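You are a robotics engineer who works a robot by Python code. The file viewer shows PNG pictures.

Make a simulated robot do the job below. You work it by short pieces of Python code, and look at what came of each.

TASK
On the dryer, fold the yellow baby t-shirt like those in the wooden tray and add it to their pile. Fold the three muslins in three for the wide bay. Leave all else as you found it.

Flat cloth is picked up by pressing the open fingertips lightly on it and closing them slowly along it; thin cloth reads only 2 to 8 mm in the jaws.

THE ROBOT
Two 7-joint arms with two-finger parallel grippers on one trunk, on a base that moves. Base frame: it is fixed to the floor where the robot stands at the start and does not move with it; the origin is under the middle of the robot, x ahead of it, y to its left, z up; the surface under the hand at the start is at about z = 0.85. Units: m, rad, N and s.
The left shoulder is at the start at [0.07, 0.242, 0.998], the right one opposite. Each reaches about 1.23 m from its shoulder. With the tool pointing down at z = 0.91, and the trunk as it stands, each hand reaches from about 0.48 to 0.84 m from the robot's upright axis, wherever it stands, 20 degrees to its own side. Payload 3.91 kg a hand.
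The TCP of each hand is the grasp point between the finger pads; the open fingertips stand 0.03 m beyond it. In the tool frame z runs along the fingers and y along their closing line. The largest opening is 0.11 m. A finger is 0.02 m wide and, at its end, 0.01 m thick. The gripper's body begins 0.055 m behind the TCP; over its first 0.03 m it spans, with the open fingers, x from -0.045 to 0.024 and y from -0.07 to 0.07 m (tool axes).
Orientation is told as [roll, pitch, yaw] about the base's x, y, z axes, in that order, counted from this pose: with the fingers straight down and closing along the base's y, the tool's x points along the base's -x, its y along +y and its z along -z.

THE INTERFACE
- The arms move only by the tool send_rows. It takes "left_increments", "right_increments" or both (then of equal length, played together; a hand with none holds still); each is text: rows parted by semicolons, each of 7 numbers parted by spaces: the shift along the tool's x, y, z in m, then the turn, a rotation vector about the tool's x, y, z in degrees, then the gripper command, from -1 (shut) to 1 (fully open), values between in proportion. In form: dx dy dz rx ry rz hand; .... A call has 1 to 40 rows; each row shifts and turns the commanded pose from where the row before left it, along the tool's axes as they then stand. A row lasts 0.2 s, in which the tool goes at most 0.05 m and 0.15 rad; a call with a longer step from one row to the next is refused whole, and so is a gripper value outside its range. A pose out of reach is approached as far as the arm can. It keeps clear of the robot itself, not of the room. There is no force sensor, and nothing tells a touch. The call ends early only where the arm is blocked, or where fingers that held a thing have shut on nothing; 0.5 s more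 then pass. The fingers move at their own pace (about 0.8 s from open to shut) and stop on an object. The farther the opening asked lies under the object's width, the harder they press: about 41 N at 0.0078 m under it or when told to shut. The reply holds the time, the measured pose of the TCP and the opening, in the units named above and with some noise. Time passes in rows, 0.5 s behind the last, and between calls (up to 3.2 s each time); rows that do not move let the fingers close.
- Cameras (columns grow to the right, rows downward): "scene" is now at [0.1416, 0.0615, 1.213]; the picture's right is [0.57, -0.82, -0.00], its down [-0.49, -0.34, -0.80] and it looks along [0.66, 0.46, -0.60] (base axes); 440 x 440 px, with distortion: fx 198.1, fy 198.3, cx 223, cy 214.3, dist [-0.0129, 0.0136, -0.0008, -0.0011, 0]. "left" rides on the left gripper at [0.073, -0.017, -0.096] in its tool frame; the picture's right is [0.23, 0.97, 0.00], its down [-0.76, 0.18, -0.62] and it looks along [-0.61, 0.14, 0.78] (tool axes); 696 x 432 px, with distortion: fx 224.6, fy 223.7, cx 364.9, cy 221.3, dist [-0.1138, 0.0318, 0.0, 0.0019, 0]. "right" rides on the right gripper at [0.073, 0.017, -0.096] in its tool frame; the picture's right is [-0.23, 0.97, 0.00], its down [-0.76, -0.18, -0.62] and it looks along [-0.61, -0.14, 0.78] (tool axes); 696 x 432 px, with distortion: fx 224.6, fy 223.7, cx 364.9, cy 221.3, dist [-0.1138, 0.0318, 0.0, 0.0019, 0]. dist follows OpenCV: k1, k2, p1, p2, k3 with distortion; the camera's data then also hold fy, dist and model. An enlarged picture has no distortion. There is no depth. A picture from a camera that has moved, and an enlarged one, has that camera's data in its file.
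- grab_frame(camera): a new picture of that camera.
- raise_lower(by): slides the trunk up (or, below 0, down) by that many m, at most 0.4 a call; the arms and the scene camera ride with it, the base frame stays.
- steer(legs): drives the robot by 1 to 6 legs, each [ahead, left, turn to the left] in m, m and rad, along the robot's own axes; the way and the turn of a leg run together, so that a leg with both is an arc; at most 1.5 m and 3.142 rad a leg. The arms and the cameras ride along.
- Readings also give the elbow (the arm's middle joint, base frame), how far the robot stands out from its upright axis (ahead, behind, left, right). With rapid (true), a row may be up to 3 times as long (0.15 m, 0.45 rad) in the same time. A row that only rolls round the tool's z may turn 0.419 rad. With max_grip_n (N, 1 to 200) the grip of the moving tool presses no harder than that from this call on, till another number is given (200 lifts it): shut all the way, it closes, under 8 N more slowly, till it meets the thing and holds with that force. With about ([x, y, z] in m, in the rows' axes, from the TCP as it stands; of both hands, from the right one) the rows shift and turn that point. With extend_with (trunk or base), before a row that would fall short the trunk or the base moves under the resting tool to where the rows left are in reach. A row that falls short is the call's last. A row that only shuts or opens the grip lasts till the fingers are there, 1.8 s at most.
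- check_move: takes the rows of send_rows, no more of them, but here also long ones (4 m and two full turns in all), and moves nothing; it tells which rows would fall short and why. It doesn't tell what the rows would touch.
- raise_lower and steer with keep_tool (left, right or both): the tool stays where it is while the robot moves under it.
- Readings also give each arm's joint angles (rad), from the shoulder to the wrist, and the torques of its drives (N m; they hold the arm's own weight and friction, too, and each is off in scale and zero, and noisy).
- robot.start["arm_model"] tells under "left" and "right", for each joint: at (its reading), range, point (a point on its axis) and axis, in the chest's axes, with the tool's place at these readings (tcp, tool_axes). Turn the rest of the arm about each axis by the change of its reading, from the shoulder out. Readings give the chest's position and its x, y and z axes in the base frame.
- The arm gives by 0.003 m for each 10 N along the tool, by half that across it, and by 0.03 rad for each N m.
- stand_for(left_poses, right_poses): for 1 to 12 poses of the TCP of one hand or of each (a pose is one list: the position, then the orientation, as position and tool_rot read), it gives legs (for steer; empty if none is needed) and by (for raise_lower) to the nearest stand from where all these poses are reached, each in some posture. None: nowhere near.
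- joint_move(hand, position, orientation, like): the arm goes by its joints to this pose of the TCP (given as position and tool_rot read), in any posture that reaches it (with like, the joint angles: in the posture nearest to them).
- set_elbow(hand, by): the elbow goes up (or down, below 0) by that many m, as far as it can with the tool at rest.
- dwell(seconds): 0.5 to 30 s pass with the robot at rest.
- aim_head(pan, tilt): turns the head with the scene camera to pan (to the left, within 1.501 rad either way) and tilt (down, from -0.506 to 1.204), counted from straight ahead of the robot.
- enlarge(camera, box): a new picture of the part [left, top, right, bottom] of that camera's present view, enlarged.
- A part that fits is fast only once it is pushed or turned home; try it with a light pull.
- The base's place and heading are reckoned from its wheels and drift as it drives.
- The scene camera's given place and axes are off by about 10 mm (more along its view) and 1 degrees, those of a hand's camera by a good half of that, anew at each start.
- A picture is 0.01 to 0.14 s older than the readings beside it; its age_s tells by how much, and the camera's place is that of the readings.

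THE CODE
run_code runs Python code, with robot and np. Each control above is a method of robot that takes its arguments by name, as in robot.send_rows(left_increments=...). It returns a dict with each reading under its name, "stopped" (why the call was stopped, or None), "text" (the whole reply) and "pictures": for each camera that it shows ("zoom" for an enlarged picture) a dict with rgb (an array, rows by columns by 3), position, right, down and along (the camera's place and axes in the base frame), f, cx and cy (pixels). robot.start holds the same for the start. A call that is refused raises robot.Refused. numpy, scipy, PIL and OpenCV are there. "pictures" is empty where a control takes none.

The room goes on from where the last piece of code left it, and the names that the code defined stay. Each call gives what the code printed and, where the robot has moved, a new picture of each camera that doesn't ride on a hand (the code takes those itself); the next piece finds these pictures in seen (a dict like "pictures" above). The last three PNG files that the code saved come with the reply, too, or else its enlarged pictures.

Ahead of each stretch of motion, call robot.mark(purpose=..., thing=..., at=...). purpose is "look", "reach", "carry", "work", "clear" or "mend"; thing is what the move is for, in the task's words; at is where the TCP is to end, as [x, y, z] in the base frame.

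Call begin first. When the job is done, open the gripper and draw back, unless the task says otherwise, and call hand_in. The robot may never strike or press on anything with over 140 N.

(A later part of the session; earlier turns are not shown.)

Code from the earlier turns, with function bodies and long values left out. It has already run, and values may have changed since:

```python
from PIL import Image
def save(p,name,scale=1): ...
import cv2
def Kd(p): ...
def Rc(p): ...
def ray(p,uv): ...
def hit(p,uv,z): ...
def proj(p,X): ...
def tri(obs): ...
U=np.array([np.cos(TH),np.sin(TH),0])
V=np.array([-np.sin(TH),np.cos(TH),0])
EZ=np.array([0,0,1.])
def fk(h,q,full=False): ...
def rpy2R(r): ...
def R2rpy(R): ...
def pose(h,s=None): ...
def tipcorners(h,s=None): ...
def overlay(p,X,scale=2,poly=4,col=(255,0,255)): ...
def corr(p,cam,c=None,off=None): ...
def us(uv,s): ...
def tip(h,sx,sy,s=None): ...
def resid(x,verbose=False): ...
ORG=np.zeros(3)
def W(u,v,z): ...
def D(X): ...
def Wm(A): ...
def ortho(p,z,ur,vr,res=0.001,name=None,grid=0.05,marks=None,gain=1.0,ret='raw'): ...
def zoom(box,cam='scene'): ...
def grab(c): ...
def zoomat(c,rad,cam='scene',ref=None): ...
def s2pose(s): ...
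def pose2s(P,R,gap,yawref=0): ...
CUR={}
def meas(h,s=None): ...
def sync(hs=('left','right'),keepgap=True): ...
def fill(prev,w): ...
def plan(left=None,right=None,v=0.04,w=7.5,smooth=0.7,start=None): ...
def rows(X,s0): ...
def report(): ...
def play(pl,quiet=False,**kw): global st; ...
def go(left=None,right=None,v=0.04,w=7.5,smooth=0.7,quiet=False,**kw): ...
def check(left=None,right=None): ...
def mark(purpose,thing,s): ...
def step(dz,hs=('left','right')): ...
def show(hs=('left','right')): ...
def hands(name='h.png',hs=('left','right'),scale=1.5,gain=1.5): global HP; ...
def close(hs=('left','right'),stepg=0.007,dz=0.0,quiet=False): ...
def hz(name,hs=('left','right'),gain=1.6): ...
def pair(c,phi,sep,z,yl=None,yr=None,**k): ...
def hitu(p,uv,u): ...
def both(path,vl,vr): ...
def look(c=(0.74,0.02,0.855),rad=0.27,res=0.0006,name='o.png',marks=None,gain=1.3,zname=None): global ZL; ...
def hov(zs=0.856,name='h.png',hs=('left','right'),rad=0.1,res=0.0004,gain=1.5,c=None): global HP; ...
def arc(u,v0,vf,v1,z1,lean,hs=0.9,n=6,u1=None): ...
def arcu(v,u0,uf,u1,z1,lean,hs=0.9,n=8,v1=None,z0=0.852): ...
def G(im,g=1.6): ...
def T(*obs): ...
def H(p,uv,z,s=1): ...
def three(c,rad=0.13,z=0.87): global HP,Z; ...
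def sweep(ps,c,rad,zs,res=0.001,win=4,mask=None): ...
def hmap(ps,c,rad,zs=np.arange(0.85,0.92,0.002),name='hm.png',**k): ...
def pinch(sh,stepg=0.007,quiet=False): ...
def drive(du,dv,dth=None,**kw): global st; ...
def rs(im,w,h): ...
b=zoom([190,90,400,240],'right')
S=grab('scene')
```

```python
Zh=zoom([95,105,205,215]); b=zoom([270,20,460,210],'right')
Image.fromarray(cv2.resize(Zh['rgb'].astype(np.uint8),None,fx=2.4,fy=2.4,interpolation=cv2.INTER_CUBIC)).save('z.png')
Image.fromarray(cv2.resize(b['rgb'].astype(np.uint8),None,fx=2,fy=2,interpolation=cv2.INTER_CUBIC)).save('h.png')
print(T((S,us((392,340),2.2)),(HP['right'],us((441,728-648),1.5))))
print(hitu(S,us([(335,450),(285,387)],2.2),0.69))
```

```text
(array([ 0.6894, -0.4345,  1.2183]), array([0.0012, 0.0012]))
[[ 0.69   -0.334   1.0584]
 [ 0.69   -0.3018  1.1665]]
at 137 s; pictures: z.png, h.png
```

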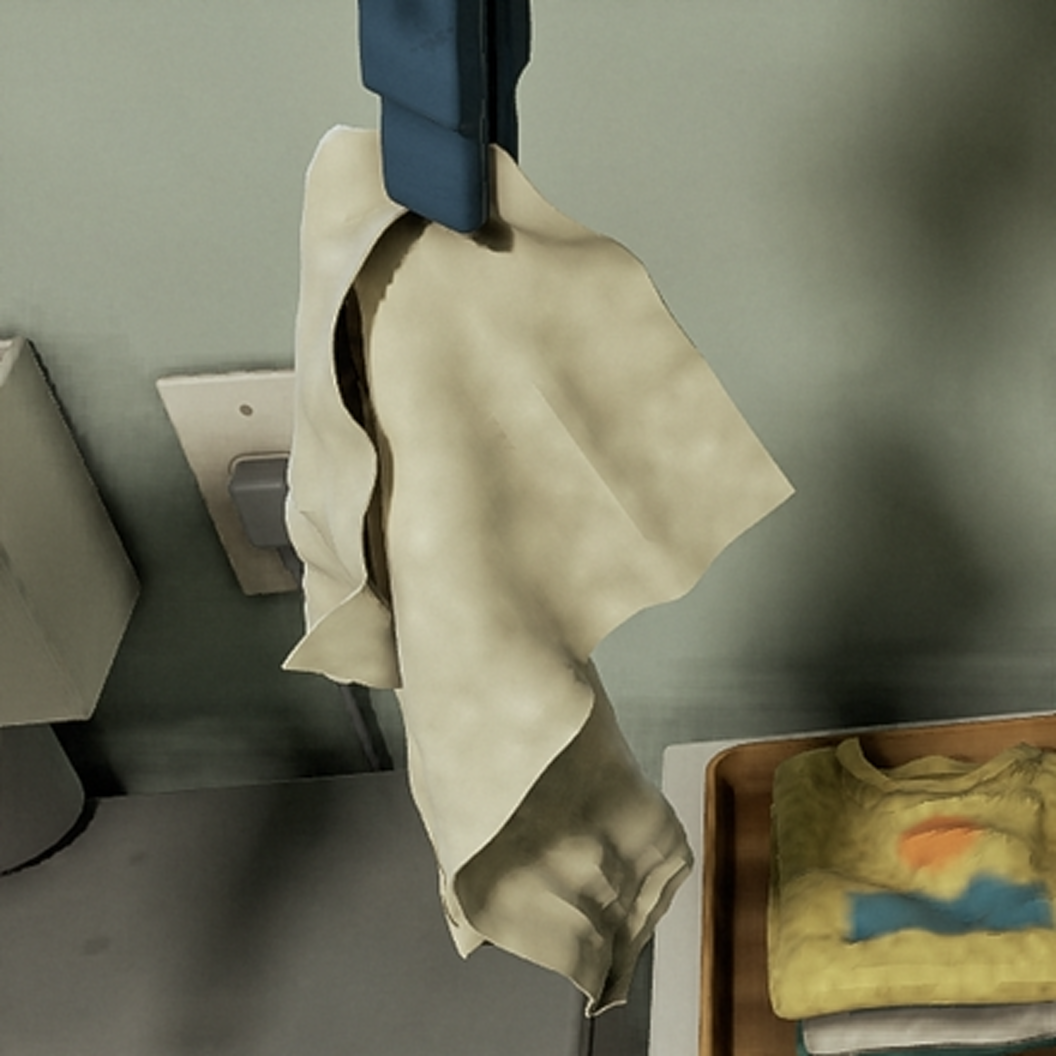

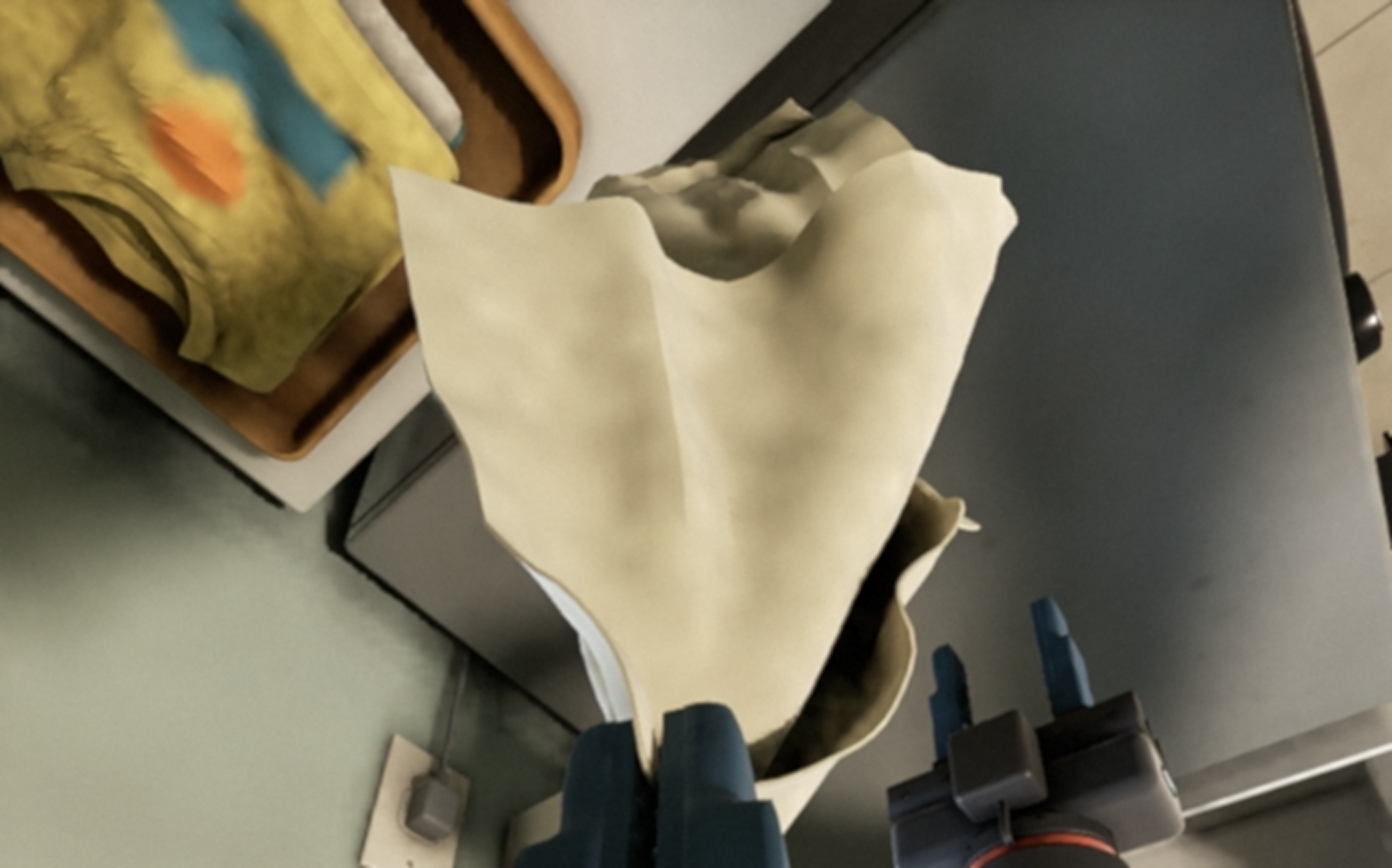

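```python
print('B',T((Zh,us((795,491),2.4)),(b,us((390,166),2))))
print('E',T((Zh,us((283,668),2.4)),(b,us((980,527),2))))
print('low',T((Zh,us((592,1016),2.4)),(b,us((790,98),2))))
print('low2',T((Zh,us((463,958),2.4)),(b,us((850,100),2))))
print('e1',T((Zh,us((366,585),2.4)),(b,us((962,503),2))))
print('b1',T((Zh,us((645,265),2.4)),(b,us((486,520),2))))
print('b2',T((Zh,us((690,595),2.4)),(b,us((540,205),2))))
print('b3',T((Zh,us((455,885),2.4)),(b,us((1000,178),2))))
```

```text
B (array([ 0.6909, -0.4335,  1.2125]), array([0.001, 0.001]))
E (array([ 0.6455, -0.3077,  1.2009]), array([0.001, 0.001]))
low (array([ 0.6625, -0.3518,  1.0544]), array([0.0032, 0.0032]))
low2 (array([ 0.6433, -0.341 ,  1.0975]), array([0.0167, 0.0167]))
e1 (array([ 0.641 , -0.3347,  1.2252]), array([0.0015, 0.0015]))
b1 (array([ 0.6817, -0.4089,  1.2789]), array([0.0008, 0.0008]))
b2 (array([ 0.6867, -0.4054,  1.1854]), array([0.0031, 0.0031]))
b3 (array([ 0.6186, -0.3408,  1.1477]), array([0.0028, 0.0028]))
at 137 s; pictures: none, as the robot has not moved
```

```python
mark('carry','cream muslin',[0.68,-0.255,1.30,65,-15,-15])
drive(0.0,0.12,0.0)
st=robot.aim_head(pan=0.1,tilt=0.75)
S=grab('scene'); save(S,'s.png',2.2)
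Zh=zoomat([0.68,-0.25,1.19],0.13); b=zoom([270,20,460,210],'right')
Image.fromarray(cv2.resize(Zh['rgb'].astype(np.uint8),None,fx=2.4,fy=2.4,interpolation=cv2.INTER_CUBIC)).save('z.png')
Image.fromarray(cv2.resize(b['rgb'].astype(np.uint8),None,fx=2,fy=2,interpolation=cv2.INTER_CUBIC)).save('h.png')
```

```text
stopped None base [ 0.0793 -0.3348  0.    ] -0.7713784621072107
left tip [  0.7      0.0069   1.0315 -89.9809   0.      -0.1146   0.0397] err [0. 0. 0.] q [ 1.46  1.22 -1.49  2.18  1.52 -1.57 -0.6 ] elb [0.38 0.4  1.26]
right tip [  0.6803  -0.2544   1.2999  64.9969 -14.9984 -15.1302   0.0019] err [0. 0. 0.] q [ 1.9   0.49 -1.43  2.1   1.69 -1.42  0.51] elb [ 0.61 -0.81  1.45]
at 140 s; pictures: scene, s.png, z.png, h.png
```

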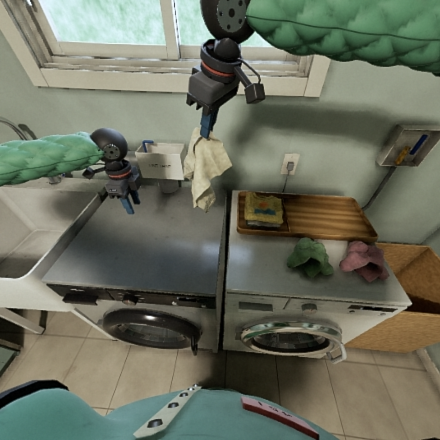

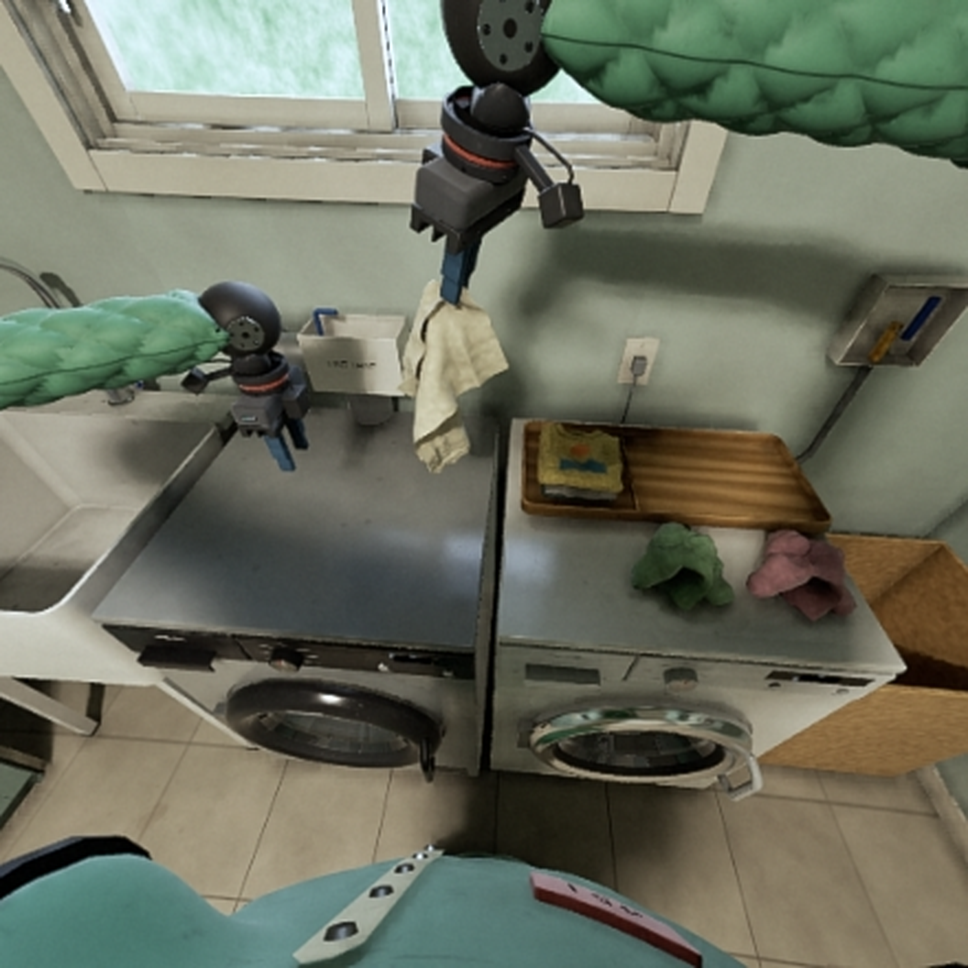

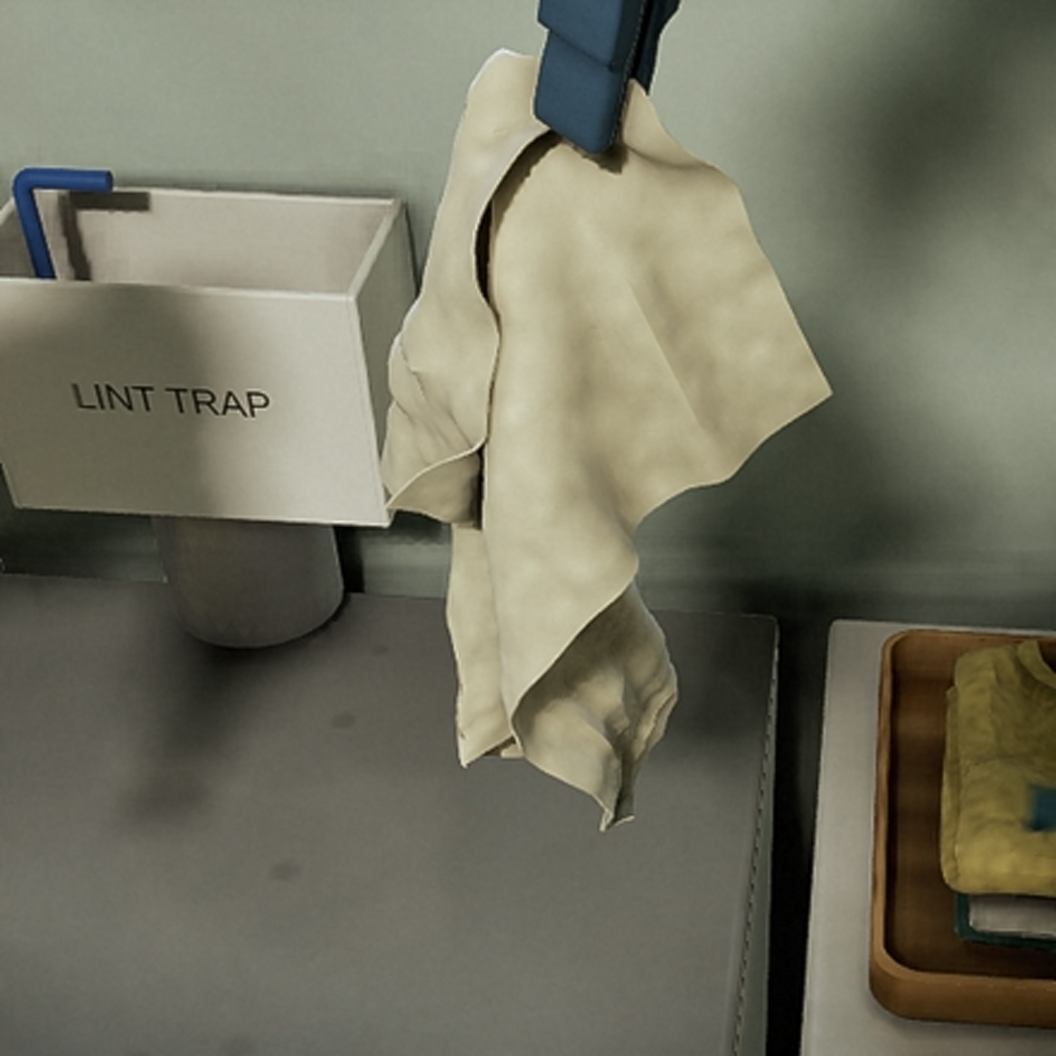

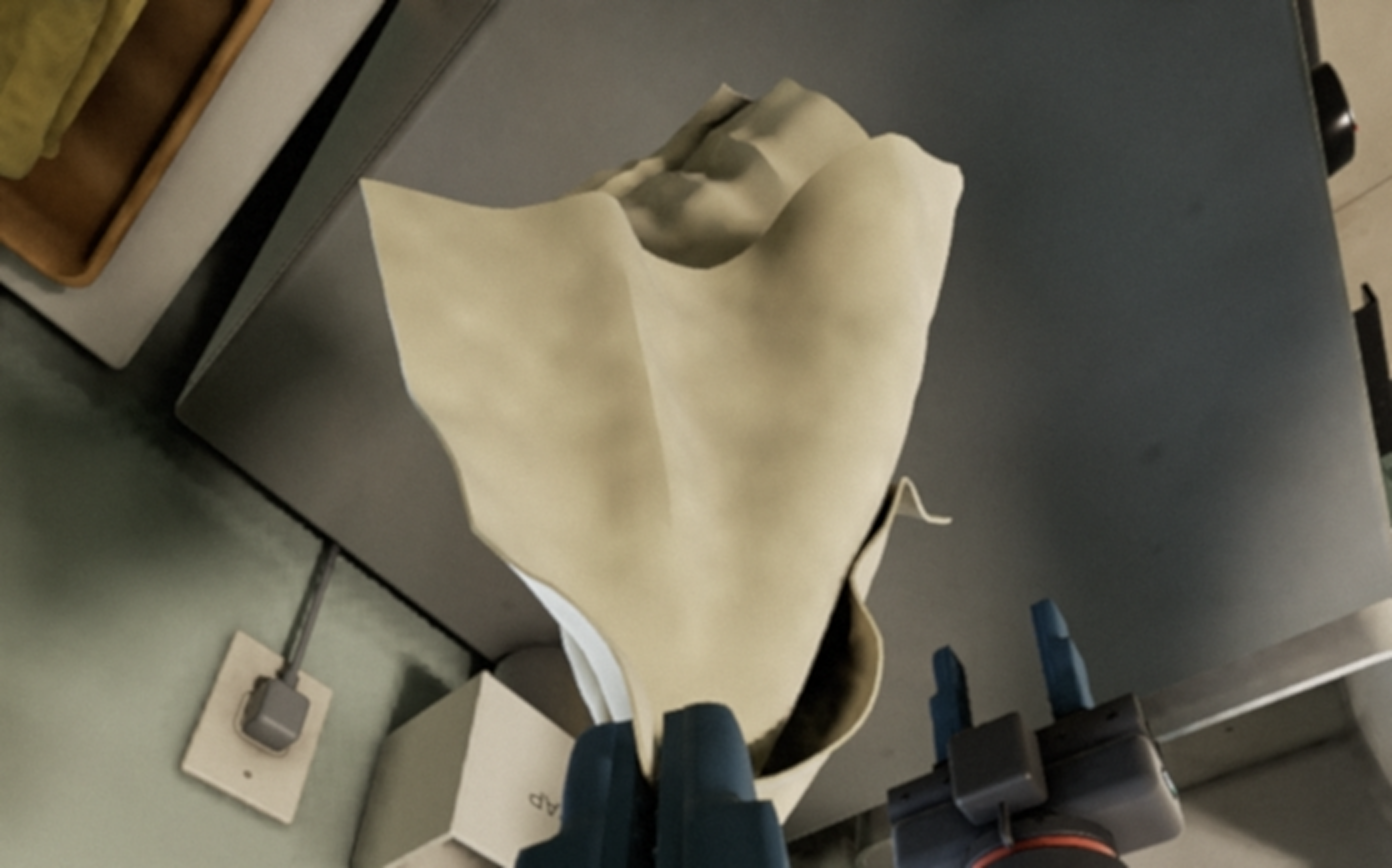

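```python
E,e=T((Zh,us((388,508),2.4)),(b,us((950,520),2))); print(E,e, T((Zh,us((484,440),2.4)),(b,us((905,480),2))))
def axes2s(tip,z,y,gap,yawref):
    z=np.array(z,float); z/=np.linalg.norm(z); y=np.array(y,float); y-=z*(y@z); y/=np.linalg.norm(y); x=np.cross(y,z)
    M=np.stack([U,V,EZ],1); R=M@np.stack([x,y,z],1); P=W(*tip)-0.03*R[:,2]
    return pose2s(P,R,gap,yawref)
def saxes(s):
    P,R=s2pose(s); return (np.stack([U,V,EZ],0)@R).T
shift=np.array([0.10,0.05,-0.06]); zt=np.array([0.40,-0.89,-0.2]); zt/=np.linalg.norm(zt)
pre=axes2s(E+shift-0.055*zt,zt,(0.8,0.3,0.45),0.036,-90); print(pre)
Rt=list(CUR['right'][:3]+shift)
check(left=[list(pre)],right=[Rt])
```

```text
[ 0.6506 -0.1914  1.1976] [0.0023 0.0023] (array([ 0.6484, -0.2222,  1.222 ]), array([0.0014, 0.0014]))
[  0.7285  -0.0923   1.1486 -93.7135 -32.146   71.5248   0.036 ]
every row is in reach
at 143 s; pictures: scene
```

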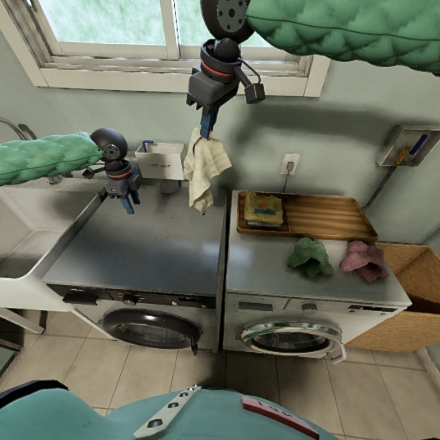

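```python
mark('reach','cream muslin',list(pre))
mid=list((CUR['left']+pre)/2); mid[1]+=0.02
go(left=[mid,list(pre)],right=[list(CUR['right'][:3]+shift*0.7),Rt],v=0.035,smooth=0.9)
```

```text
13 rows, t 146.9
left tip [  0.7276  -0.0874   1.1472 -93.704  -31.9305  71.5871   0.0367] err [-0.0009  0.0048 -0.0015] q [ 1.12  1.45 -1.27  2.23  2.66 -0.37 -1.77] elb [0.25 0.43 1.25]
right tip [  0.7798  -0.2009   1.2394  65.0457 -15.0181 -14.9397   0.0019] err [-0.0004  0.0036 -0.0004] q [ 1.81  0.38 -1.51  1.89  1.58 -1.36  0.39] elb [ 0.64 -0.76  1.4 ]
at 147 s; pictures: scene
```

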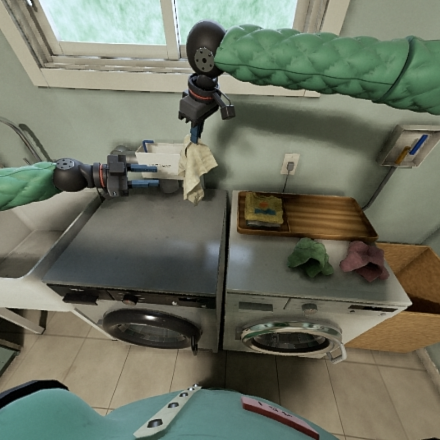

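```python
def views(c,rad=0.07,name='h.png',gain=1.1,ov=None,cams=('scene','left','right')):
    global VW
    VW={}; ims=[]
    for cam in cams:
        p=zoomat(c,rad,cam); im=G(p['rgb'],gain)
        if cam!='scene':
            k=(im.shape[1]-im.shape[0])//2; im=im[:,k:k+im.shape[0]]; p=dict(p); p['cx']=p['cx']-k; p['rgb']=p['rgb'][:,k:k+im.shape[0]]
        s=660/im.shape[0]; im=cv2.resize(im,(660,660),interpolation=cv2.INTER_CUBIC)
        q=dict(p); q['rgb']=im.copy(); q['f']=p['f']*s; q['cx']=(p['cx']+.5)*s-.5; q['cy']=(p['cy']+.5)*s-.5; VW[cam]=q
        if ov is not None:
            for x in proj(q,Wm(ov)): cv2.circle(im,(int(round(x[0])),int(round(x[1]))),5,(255,0,255),1,cv2.LINE_AA)
        ims.append(im)
    Image.fromarray(np.hstack(ims)).save(name)
def TV(**k):
    off={'scene':0,'left':660,'right':1320}
    return T(*[(VW[c],(uv[0]%660,uv[1])) for c,uv in k.items()])
views(E+shift,ov=[E+shift])
```

```text
at 148 s; pictures: h.png
```

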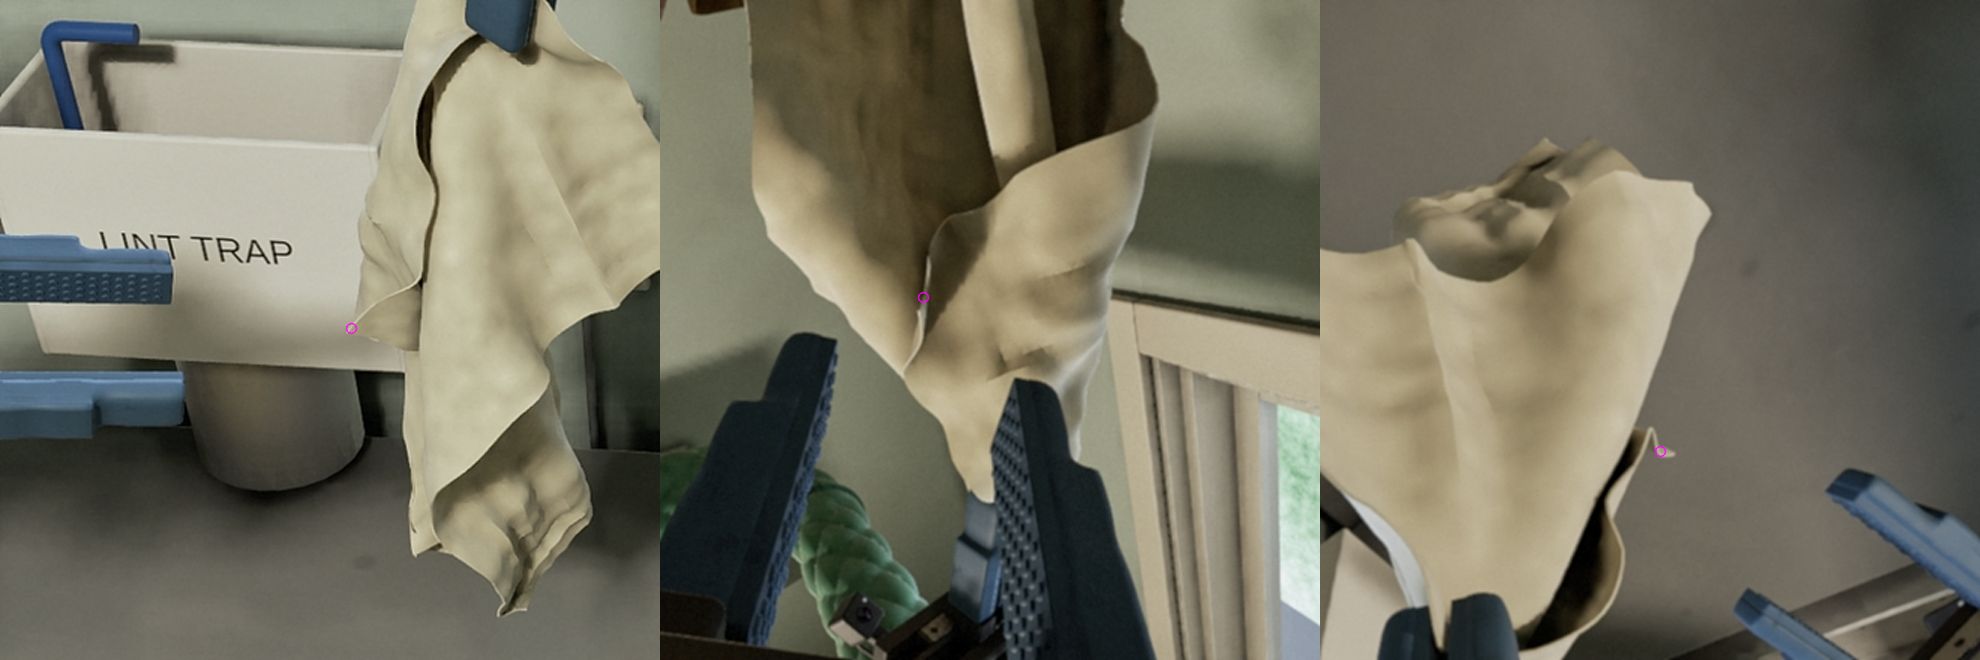

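```python
sync()
E2,e=TV(scene=(353,328),right=(1674,454)); print(E2,e)
e1,_=TV(scene=(420,281),left=(905,372),right=(1650,429)); print(e1,_)
e2,_=TV(scene=(405,350),left=(940,218)); print(e2,_)
ax=saxes(CUR['left']); print([(ax@(p-CUR['left'][:3])).round(4) for p in (E2,e1,e2)])
```

```text
[ 0.7465 -0.1425  1.1414] [0.0013 0.0013]
[ 0.7442 -0.1695  1.1639] [0.0018 0.0013 0.0009]
[ 0.7661 -0.1547  1.1193] [0.0001 0.0001]
[array([-0.0078, -0.0018,  0.058 ]), array([-0.0376, -0.0009,  0.0767]), array([0.014 , 0.0014, 0.0811])]
at 148 s; pictures: none, as the robot has not moved
```

```python
def toolmove(h,d): return CUR[h][:3]+saxes(CUR[h]).T@np.array(d)
p1=toolmove('left',(-0.008,-0.001,0.045)); p2=toolmove('left',(-0.008,-0.001,0.080))
mark('reach','cream muslin',list(p2)+list(CUR['left'][3:]))
go(left=[list(p1)+[None,None,None,0.026],list(p2)],v=[0.025,0.015],smooth=0.5,quiet=True)
pinch({'left':(0,0,0)},stepg=0.009)
views(E2,0.09)
```

```text
5 rows, t 152.0
left tip [  0.7563  -0.1618   1.1387 -93.6762 -32.0315  72.0095   0.0016] err [0.0004 0.0003 0.0011] q [ 1.22  1.29 -1.38  2.22  2.4  -0.26 -1.51] elb [0.33 0.41 1.22]
right tip [  0.7796  -0.2      1.2396  65.0457 -15.0181 -14.9397   0.0019] err [-0.0002  0.0008  0.0002] q [ 1.81  0.38 -1.51  1.88  1.58 -1.36  0.39] elb [ 0.64 -0.75  1.4 ]
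at 152 s; pictures: scene, h.png
```

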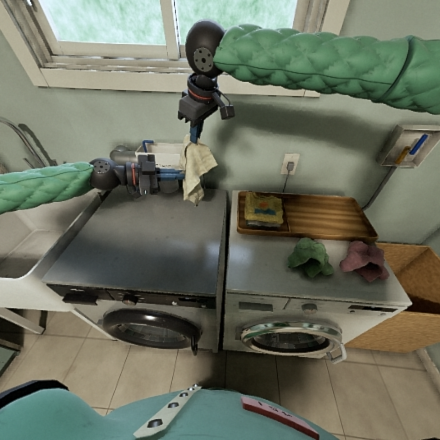

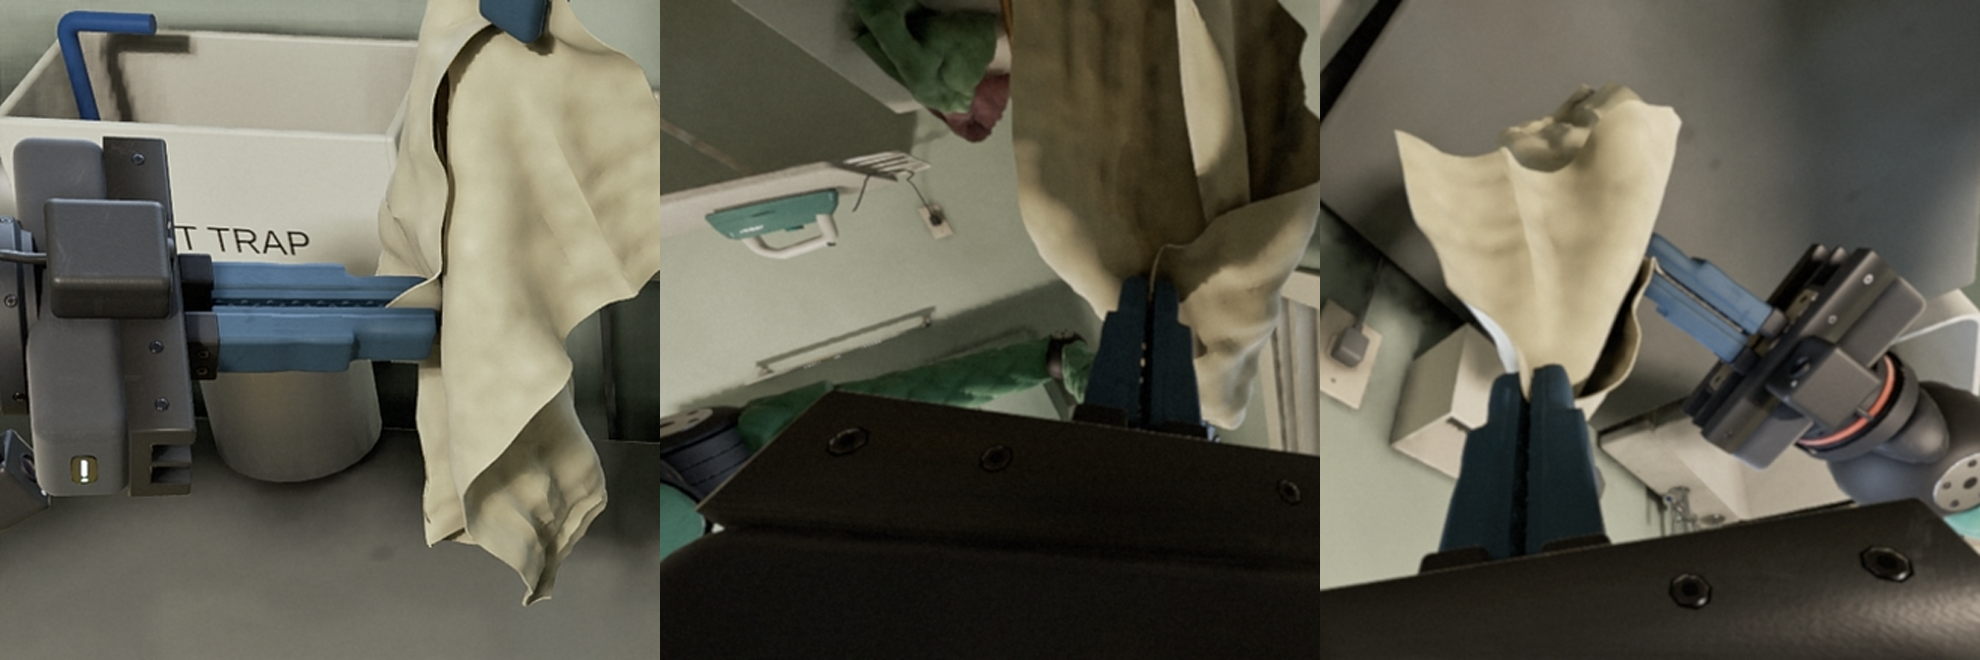

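```python
mark('work','cream muslin',[0.78,-0.06,1.29,-90,-10,45])
go(left=[[0.765,-0.10,1.19,-92,-22,62],[0.78,-0.055,1.29,-90,-10,45]],right=[[0.78,-0.20,1.24,75,-12,-25],[0.78,-0.175,1.235,85,-10,-40]],v=0.03,quiet=True)
mark('reach','cream muslin',[0.76,-0.25,1.08,90,-15,-65])
go(right=[[None,None,None,None,None,None,0.035],[0.775,-0.215,1.26],[0.76,-0.27,1.2,90,-15,-55],[0.76,-0.25,1.08,90,-15,-65]],v=[0.03,0.02,0.035,0.035],smooth=0.5)
```

```text
11 rows, t 157.2
left tip [  0.78    -0.0546   1.2908 -89.9725 -10.3134  45.2959   0.0016] err [-0.      0.0004  0.0008] q [ 1.78  1.26 -1.48  1.98  2.2  -1.13 -0.87] elb [0.36 0.4  1.32]
right tip [  0.7603  -0.2496   1.0797  89.8167 -15.3987 -65.0901   0.0348] err [ 0.0003  0.0004 -0.0003] q [ 1.21  0.73 -1.37  2.1   1.36 -0.49 -0.28] elb [ 0.54 -0.92  1.14]
at 157 s; pictures: scene
```

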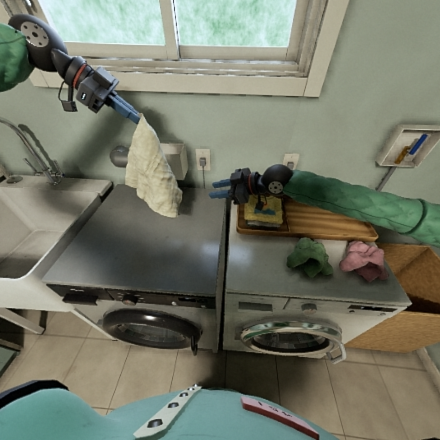

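```python
views([0.78,-0.08,1.08],0.19)
```

```text
at 158 s; pictures: h.png
```

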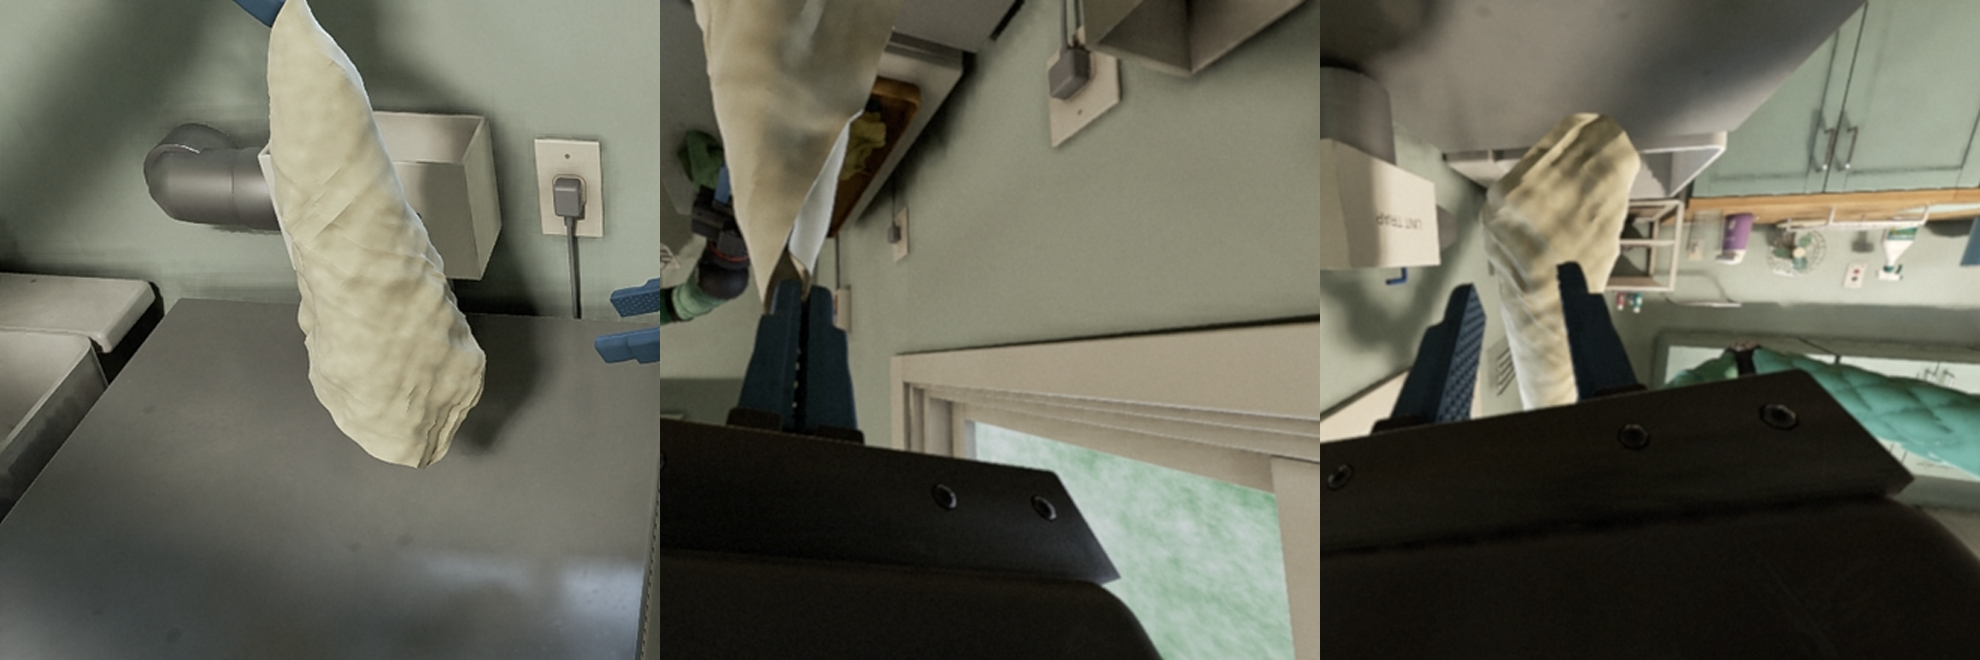

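```python
hands(gain=1.1); Zh=zoomat([0.78,-0.07,1.1],0.17); save(Zh,'z.png',2)
```

```text
at 162 s; pictures: h.png, z.png
```

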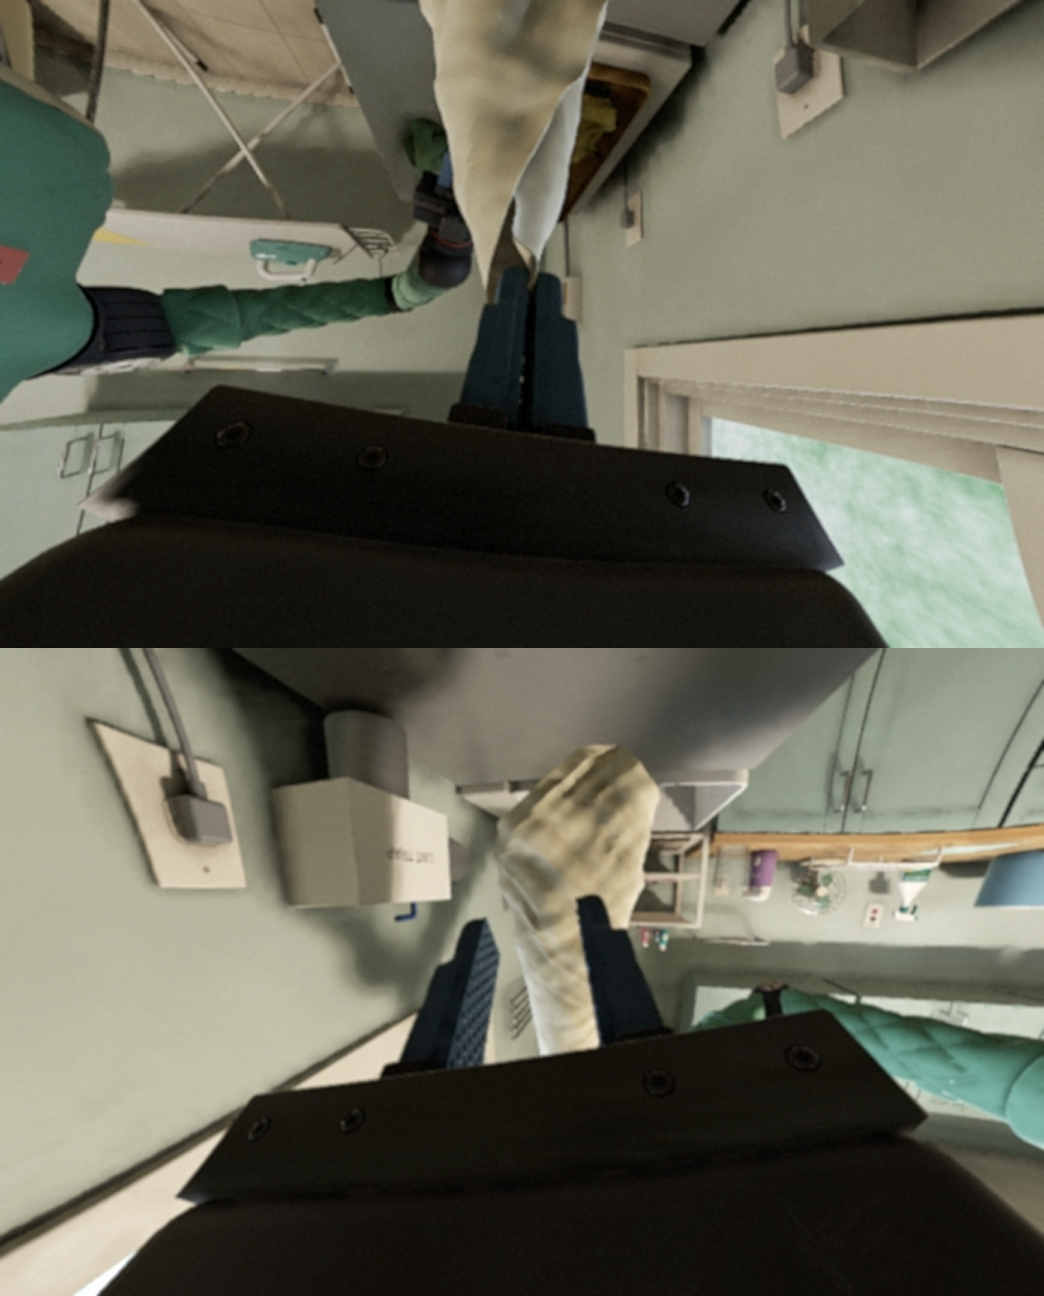

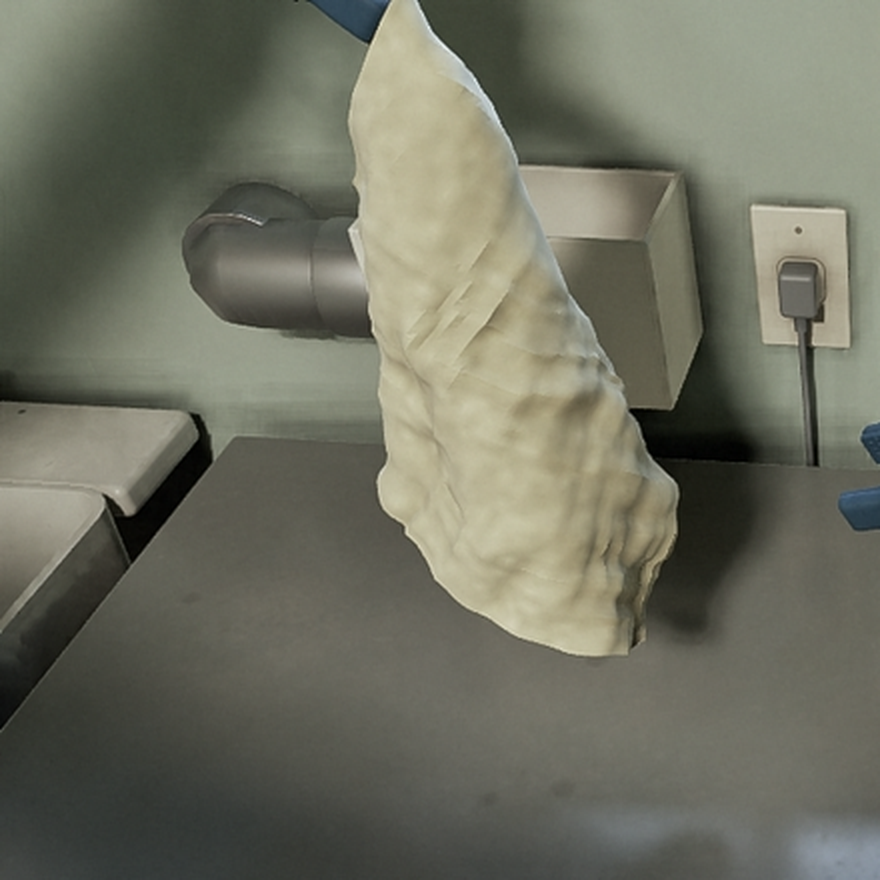

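```python
mark('work','cream muslin',[0.78,-0.055,1.29,50,0,10])
go(left=[[0.78,-0.055,1.29,-40,-5,25],[0.78,-0.055,1.29,50,0,10]],w=7,smooth=1.0)
```

```text
24 rows, t 167.5
left tip [ 0.7802 -0.0545  1.291  50.0394 -0.3641 10.1205  0.0016] err [0.0002 0.0005 0.001 ] q [ 2.13  1.02 -1.81  1.91  2.02 -1.56  1.77] elb [0.43 0.34 1.44]
right tip [  0.7602  -0.2495   1.0796  89.7758 -15.3851 -65.0667   0.0348] err [ 0.0002  0.0005 -0.0004] q [ 1.21  0.73 -1.37  2.1   1.35 -0.49 -0.28] elb [ 0.54 -0.92  1.14]
at 168 s; pictures: scene
```

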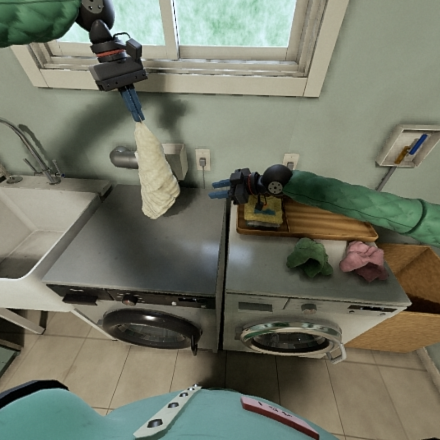

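```python
views([0.78,-0.06,1.08],0.17)
```

```text
at 169 s; pictures: h.png
```

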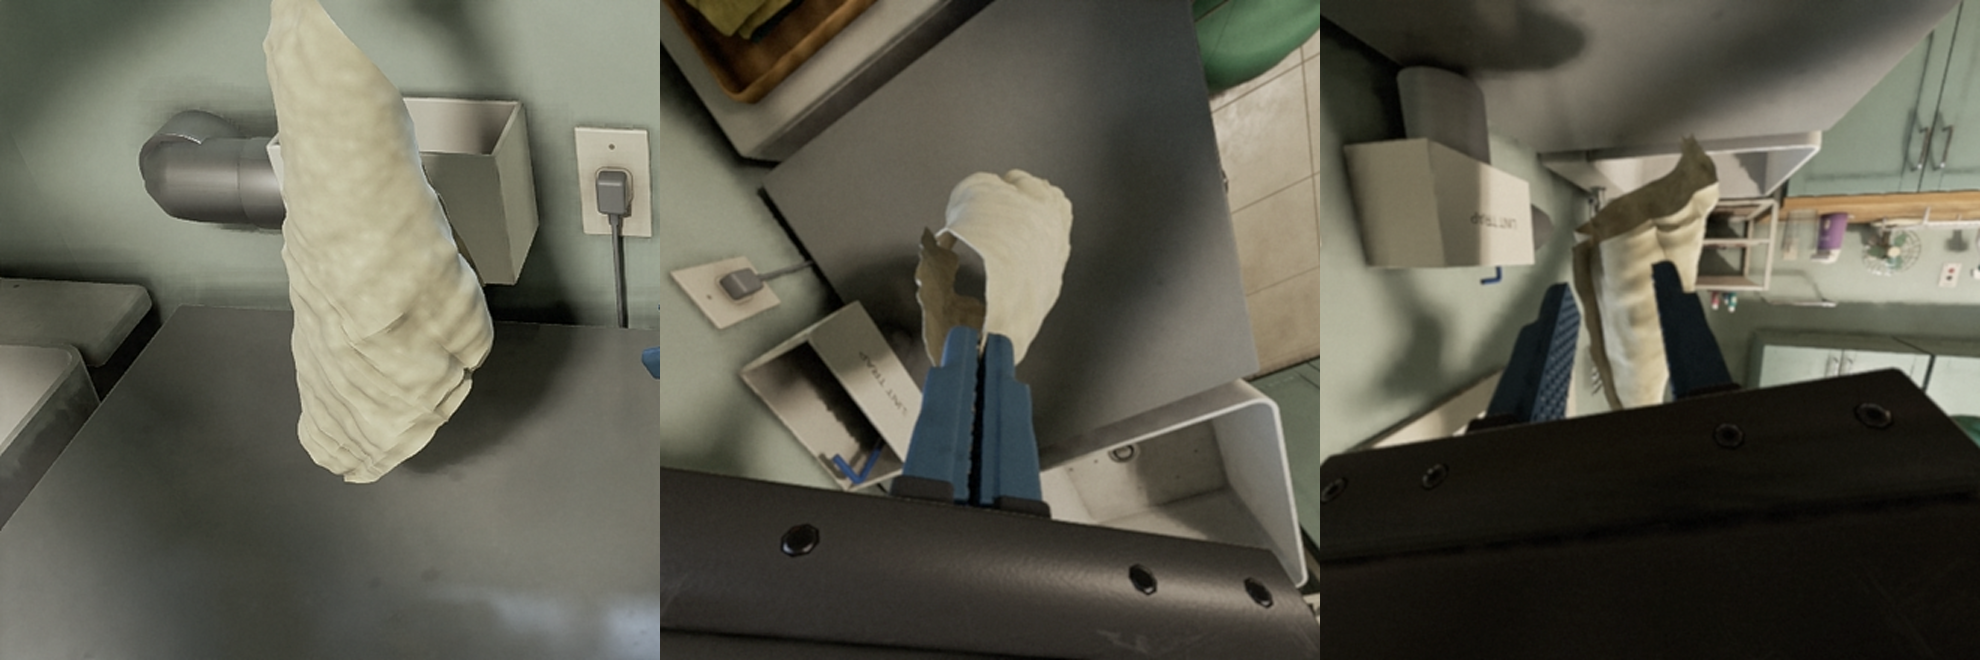

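```python
views([0.78,-0.06,1.03],0.11,gain=1.3)
```

```text
at 170 s; pictures: h.png
```

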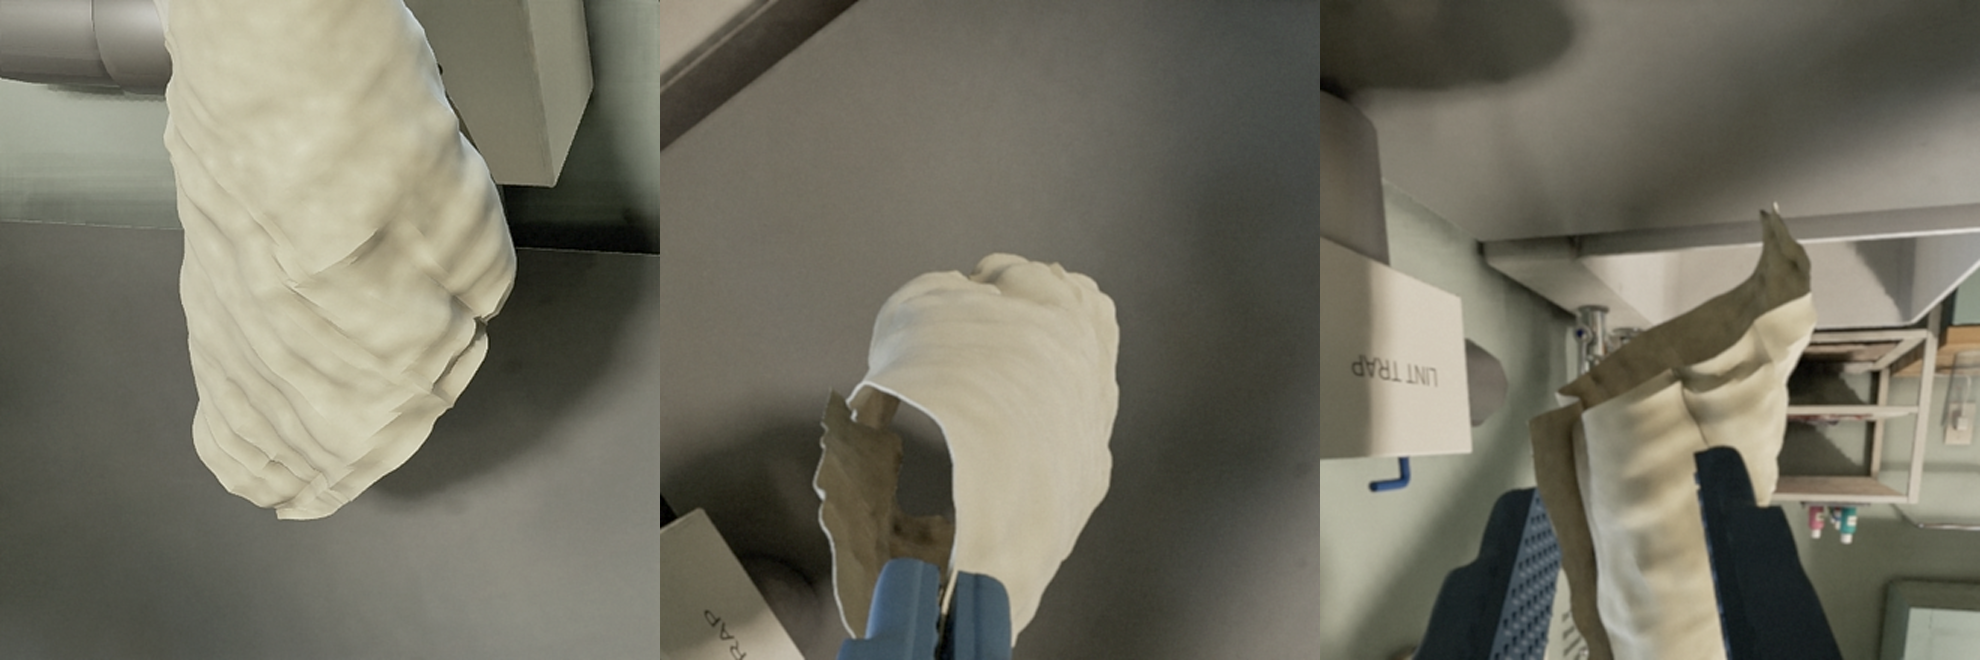

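```python
print('c1',TV(left=(832,388),right=(1530,420)))
print('c2',TV(left=(850,412),right=(1560,395)),TV(left=(850,412),right=(1583,410)),TV(left=(866,383),right=(1583,410)))
print('low',TV(scene=(280,518),right=(1775,203)))
a=zoom([270,140,370,230],'left'); b=zoom([300,90,400,190],'right')
Image.fromarray(G(np.vstack([a['rgb'],b['rgb']]),1.4)).resize((1044,1296),Image.LANCZOS).save('h.png')
for p in (a,b): print(D(p['position']),D(p['right']+ORG),D(p['down']+ORG))
```

```text
c1 (array([ 0.8441, -0.1027,  1.0589]), array([0.0019, 0.0019]))
c2 (array([ 0.8394, -0.0881,  1.0481]), array([0.0076, 0.0076])) (array([ 0.8324, -0.0871,  1.0565]), array([0.0121, 0.0121])) (array([ 0.8243, -0.0962,  1.0553]), array([0.0069, 0.0069]))
low (array([ 0.7322, -0.0182,  0.9471]), array([0.0001, 0.0001]))
[ 0.7409 -0.0939  1.4179] [-0.893   0.4427 -0.0809] [0.3507 0.7971 0.4916]
[ 0.7259 -0.3821  1.0631] [-0.9779  0.2092  0.0015] [-0.0557 -0.2675  0.962 ]
at 170 s; pictures: h.png
```

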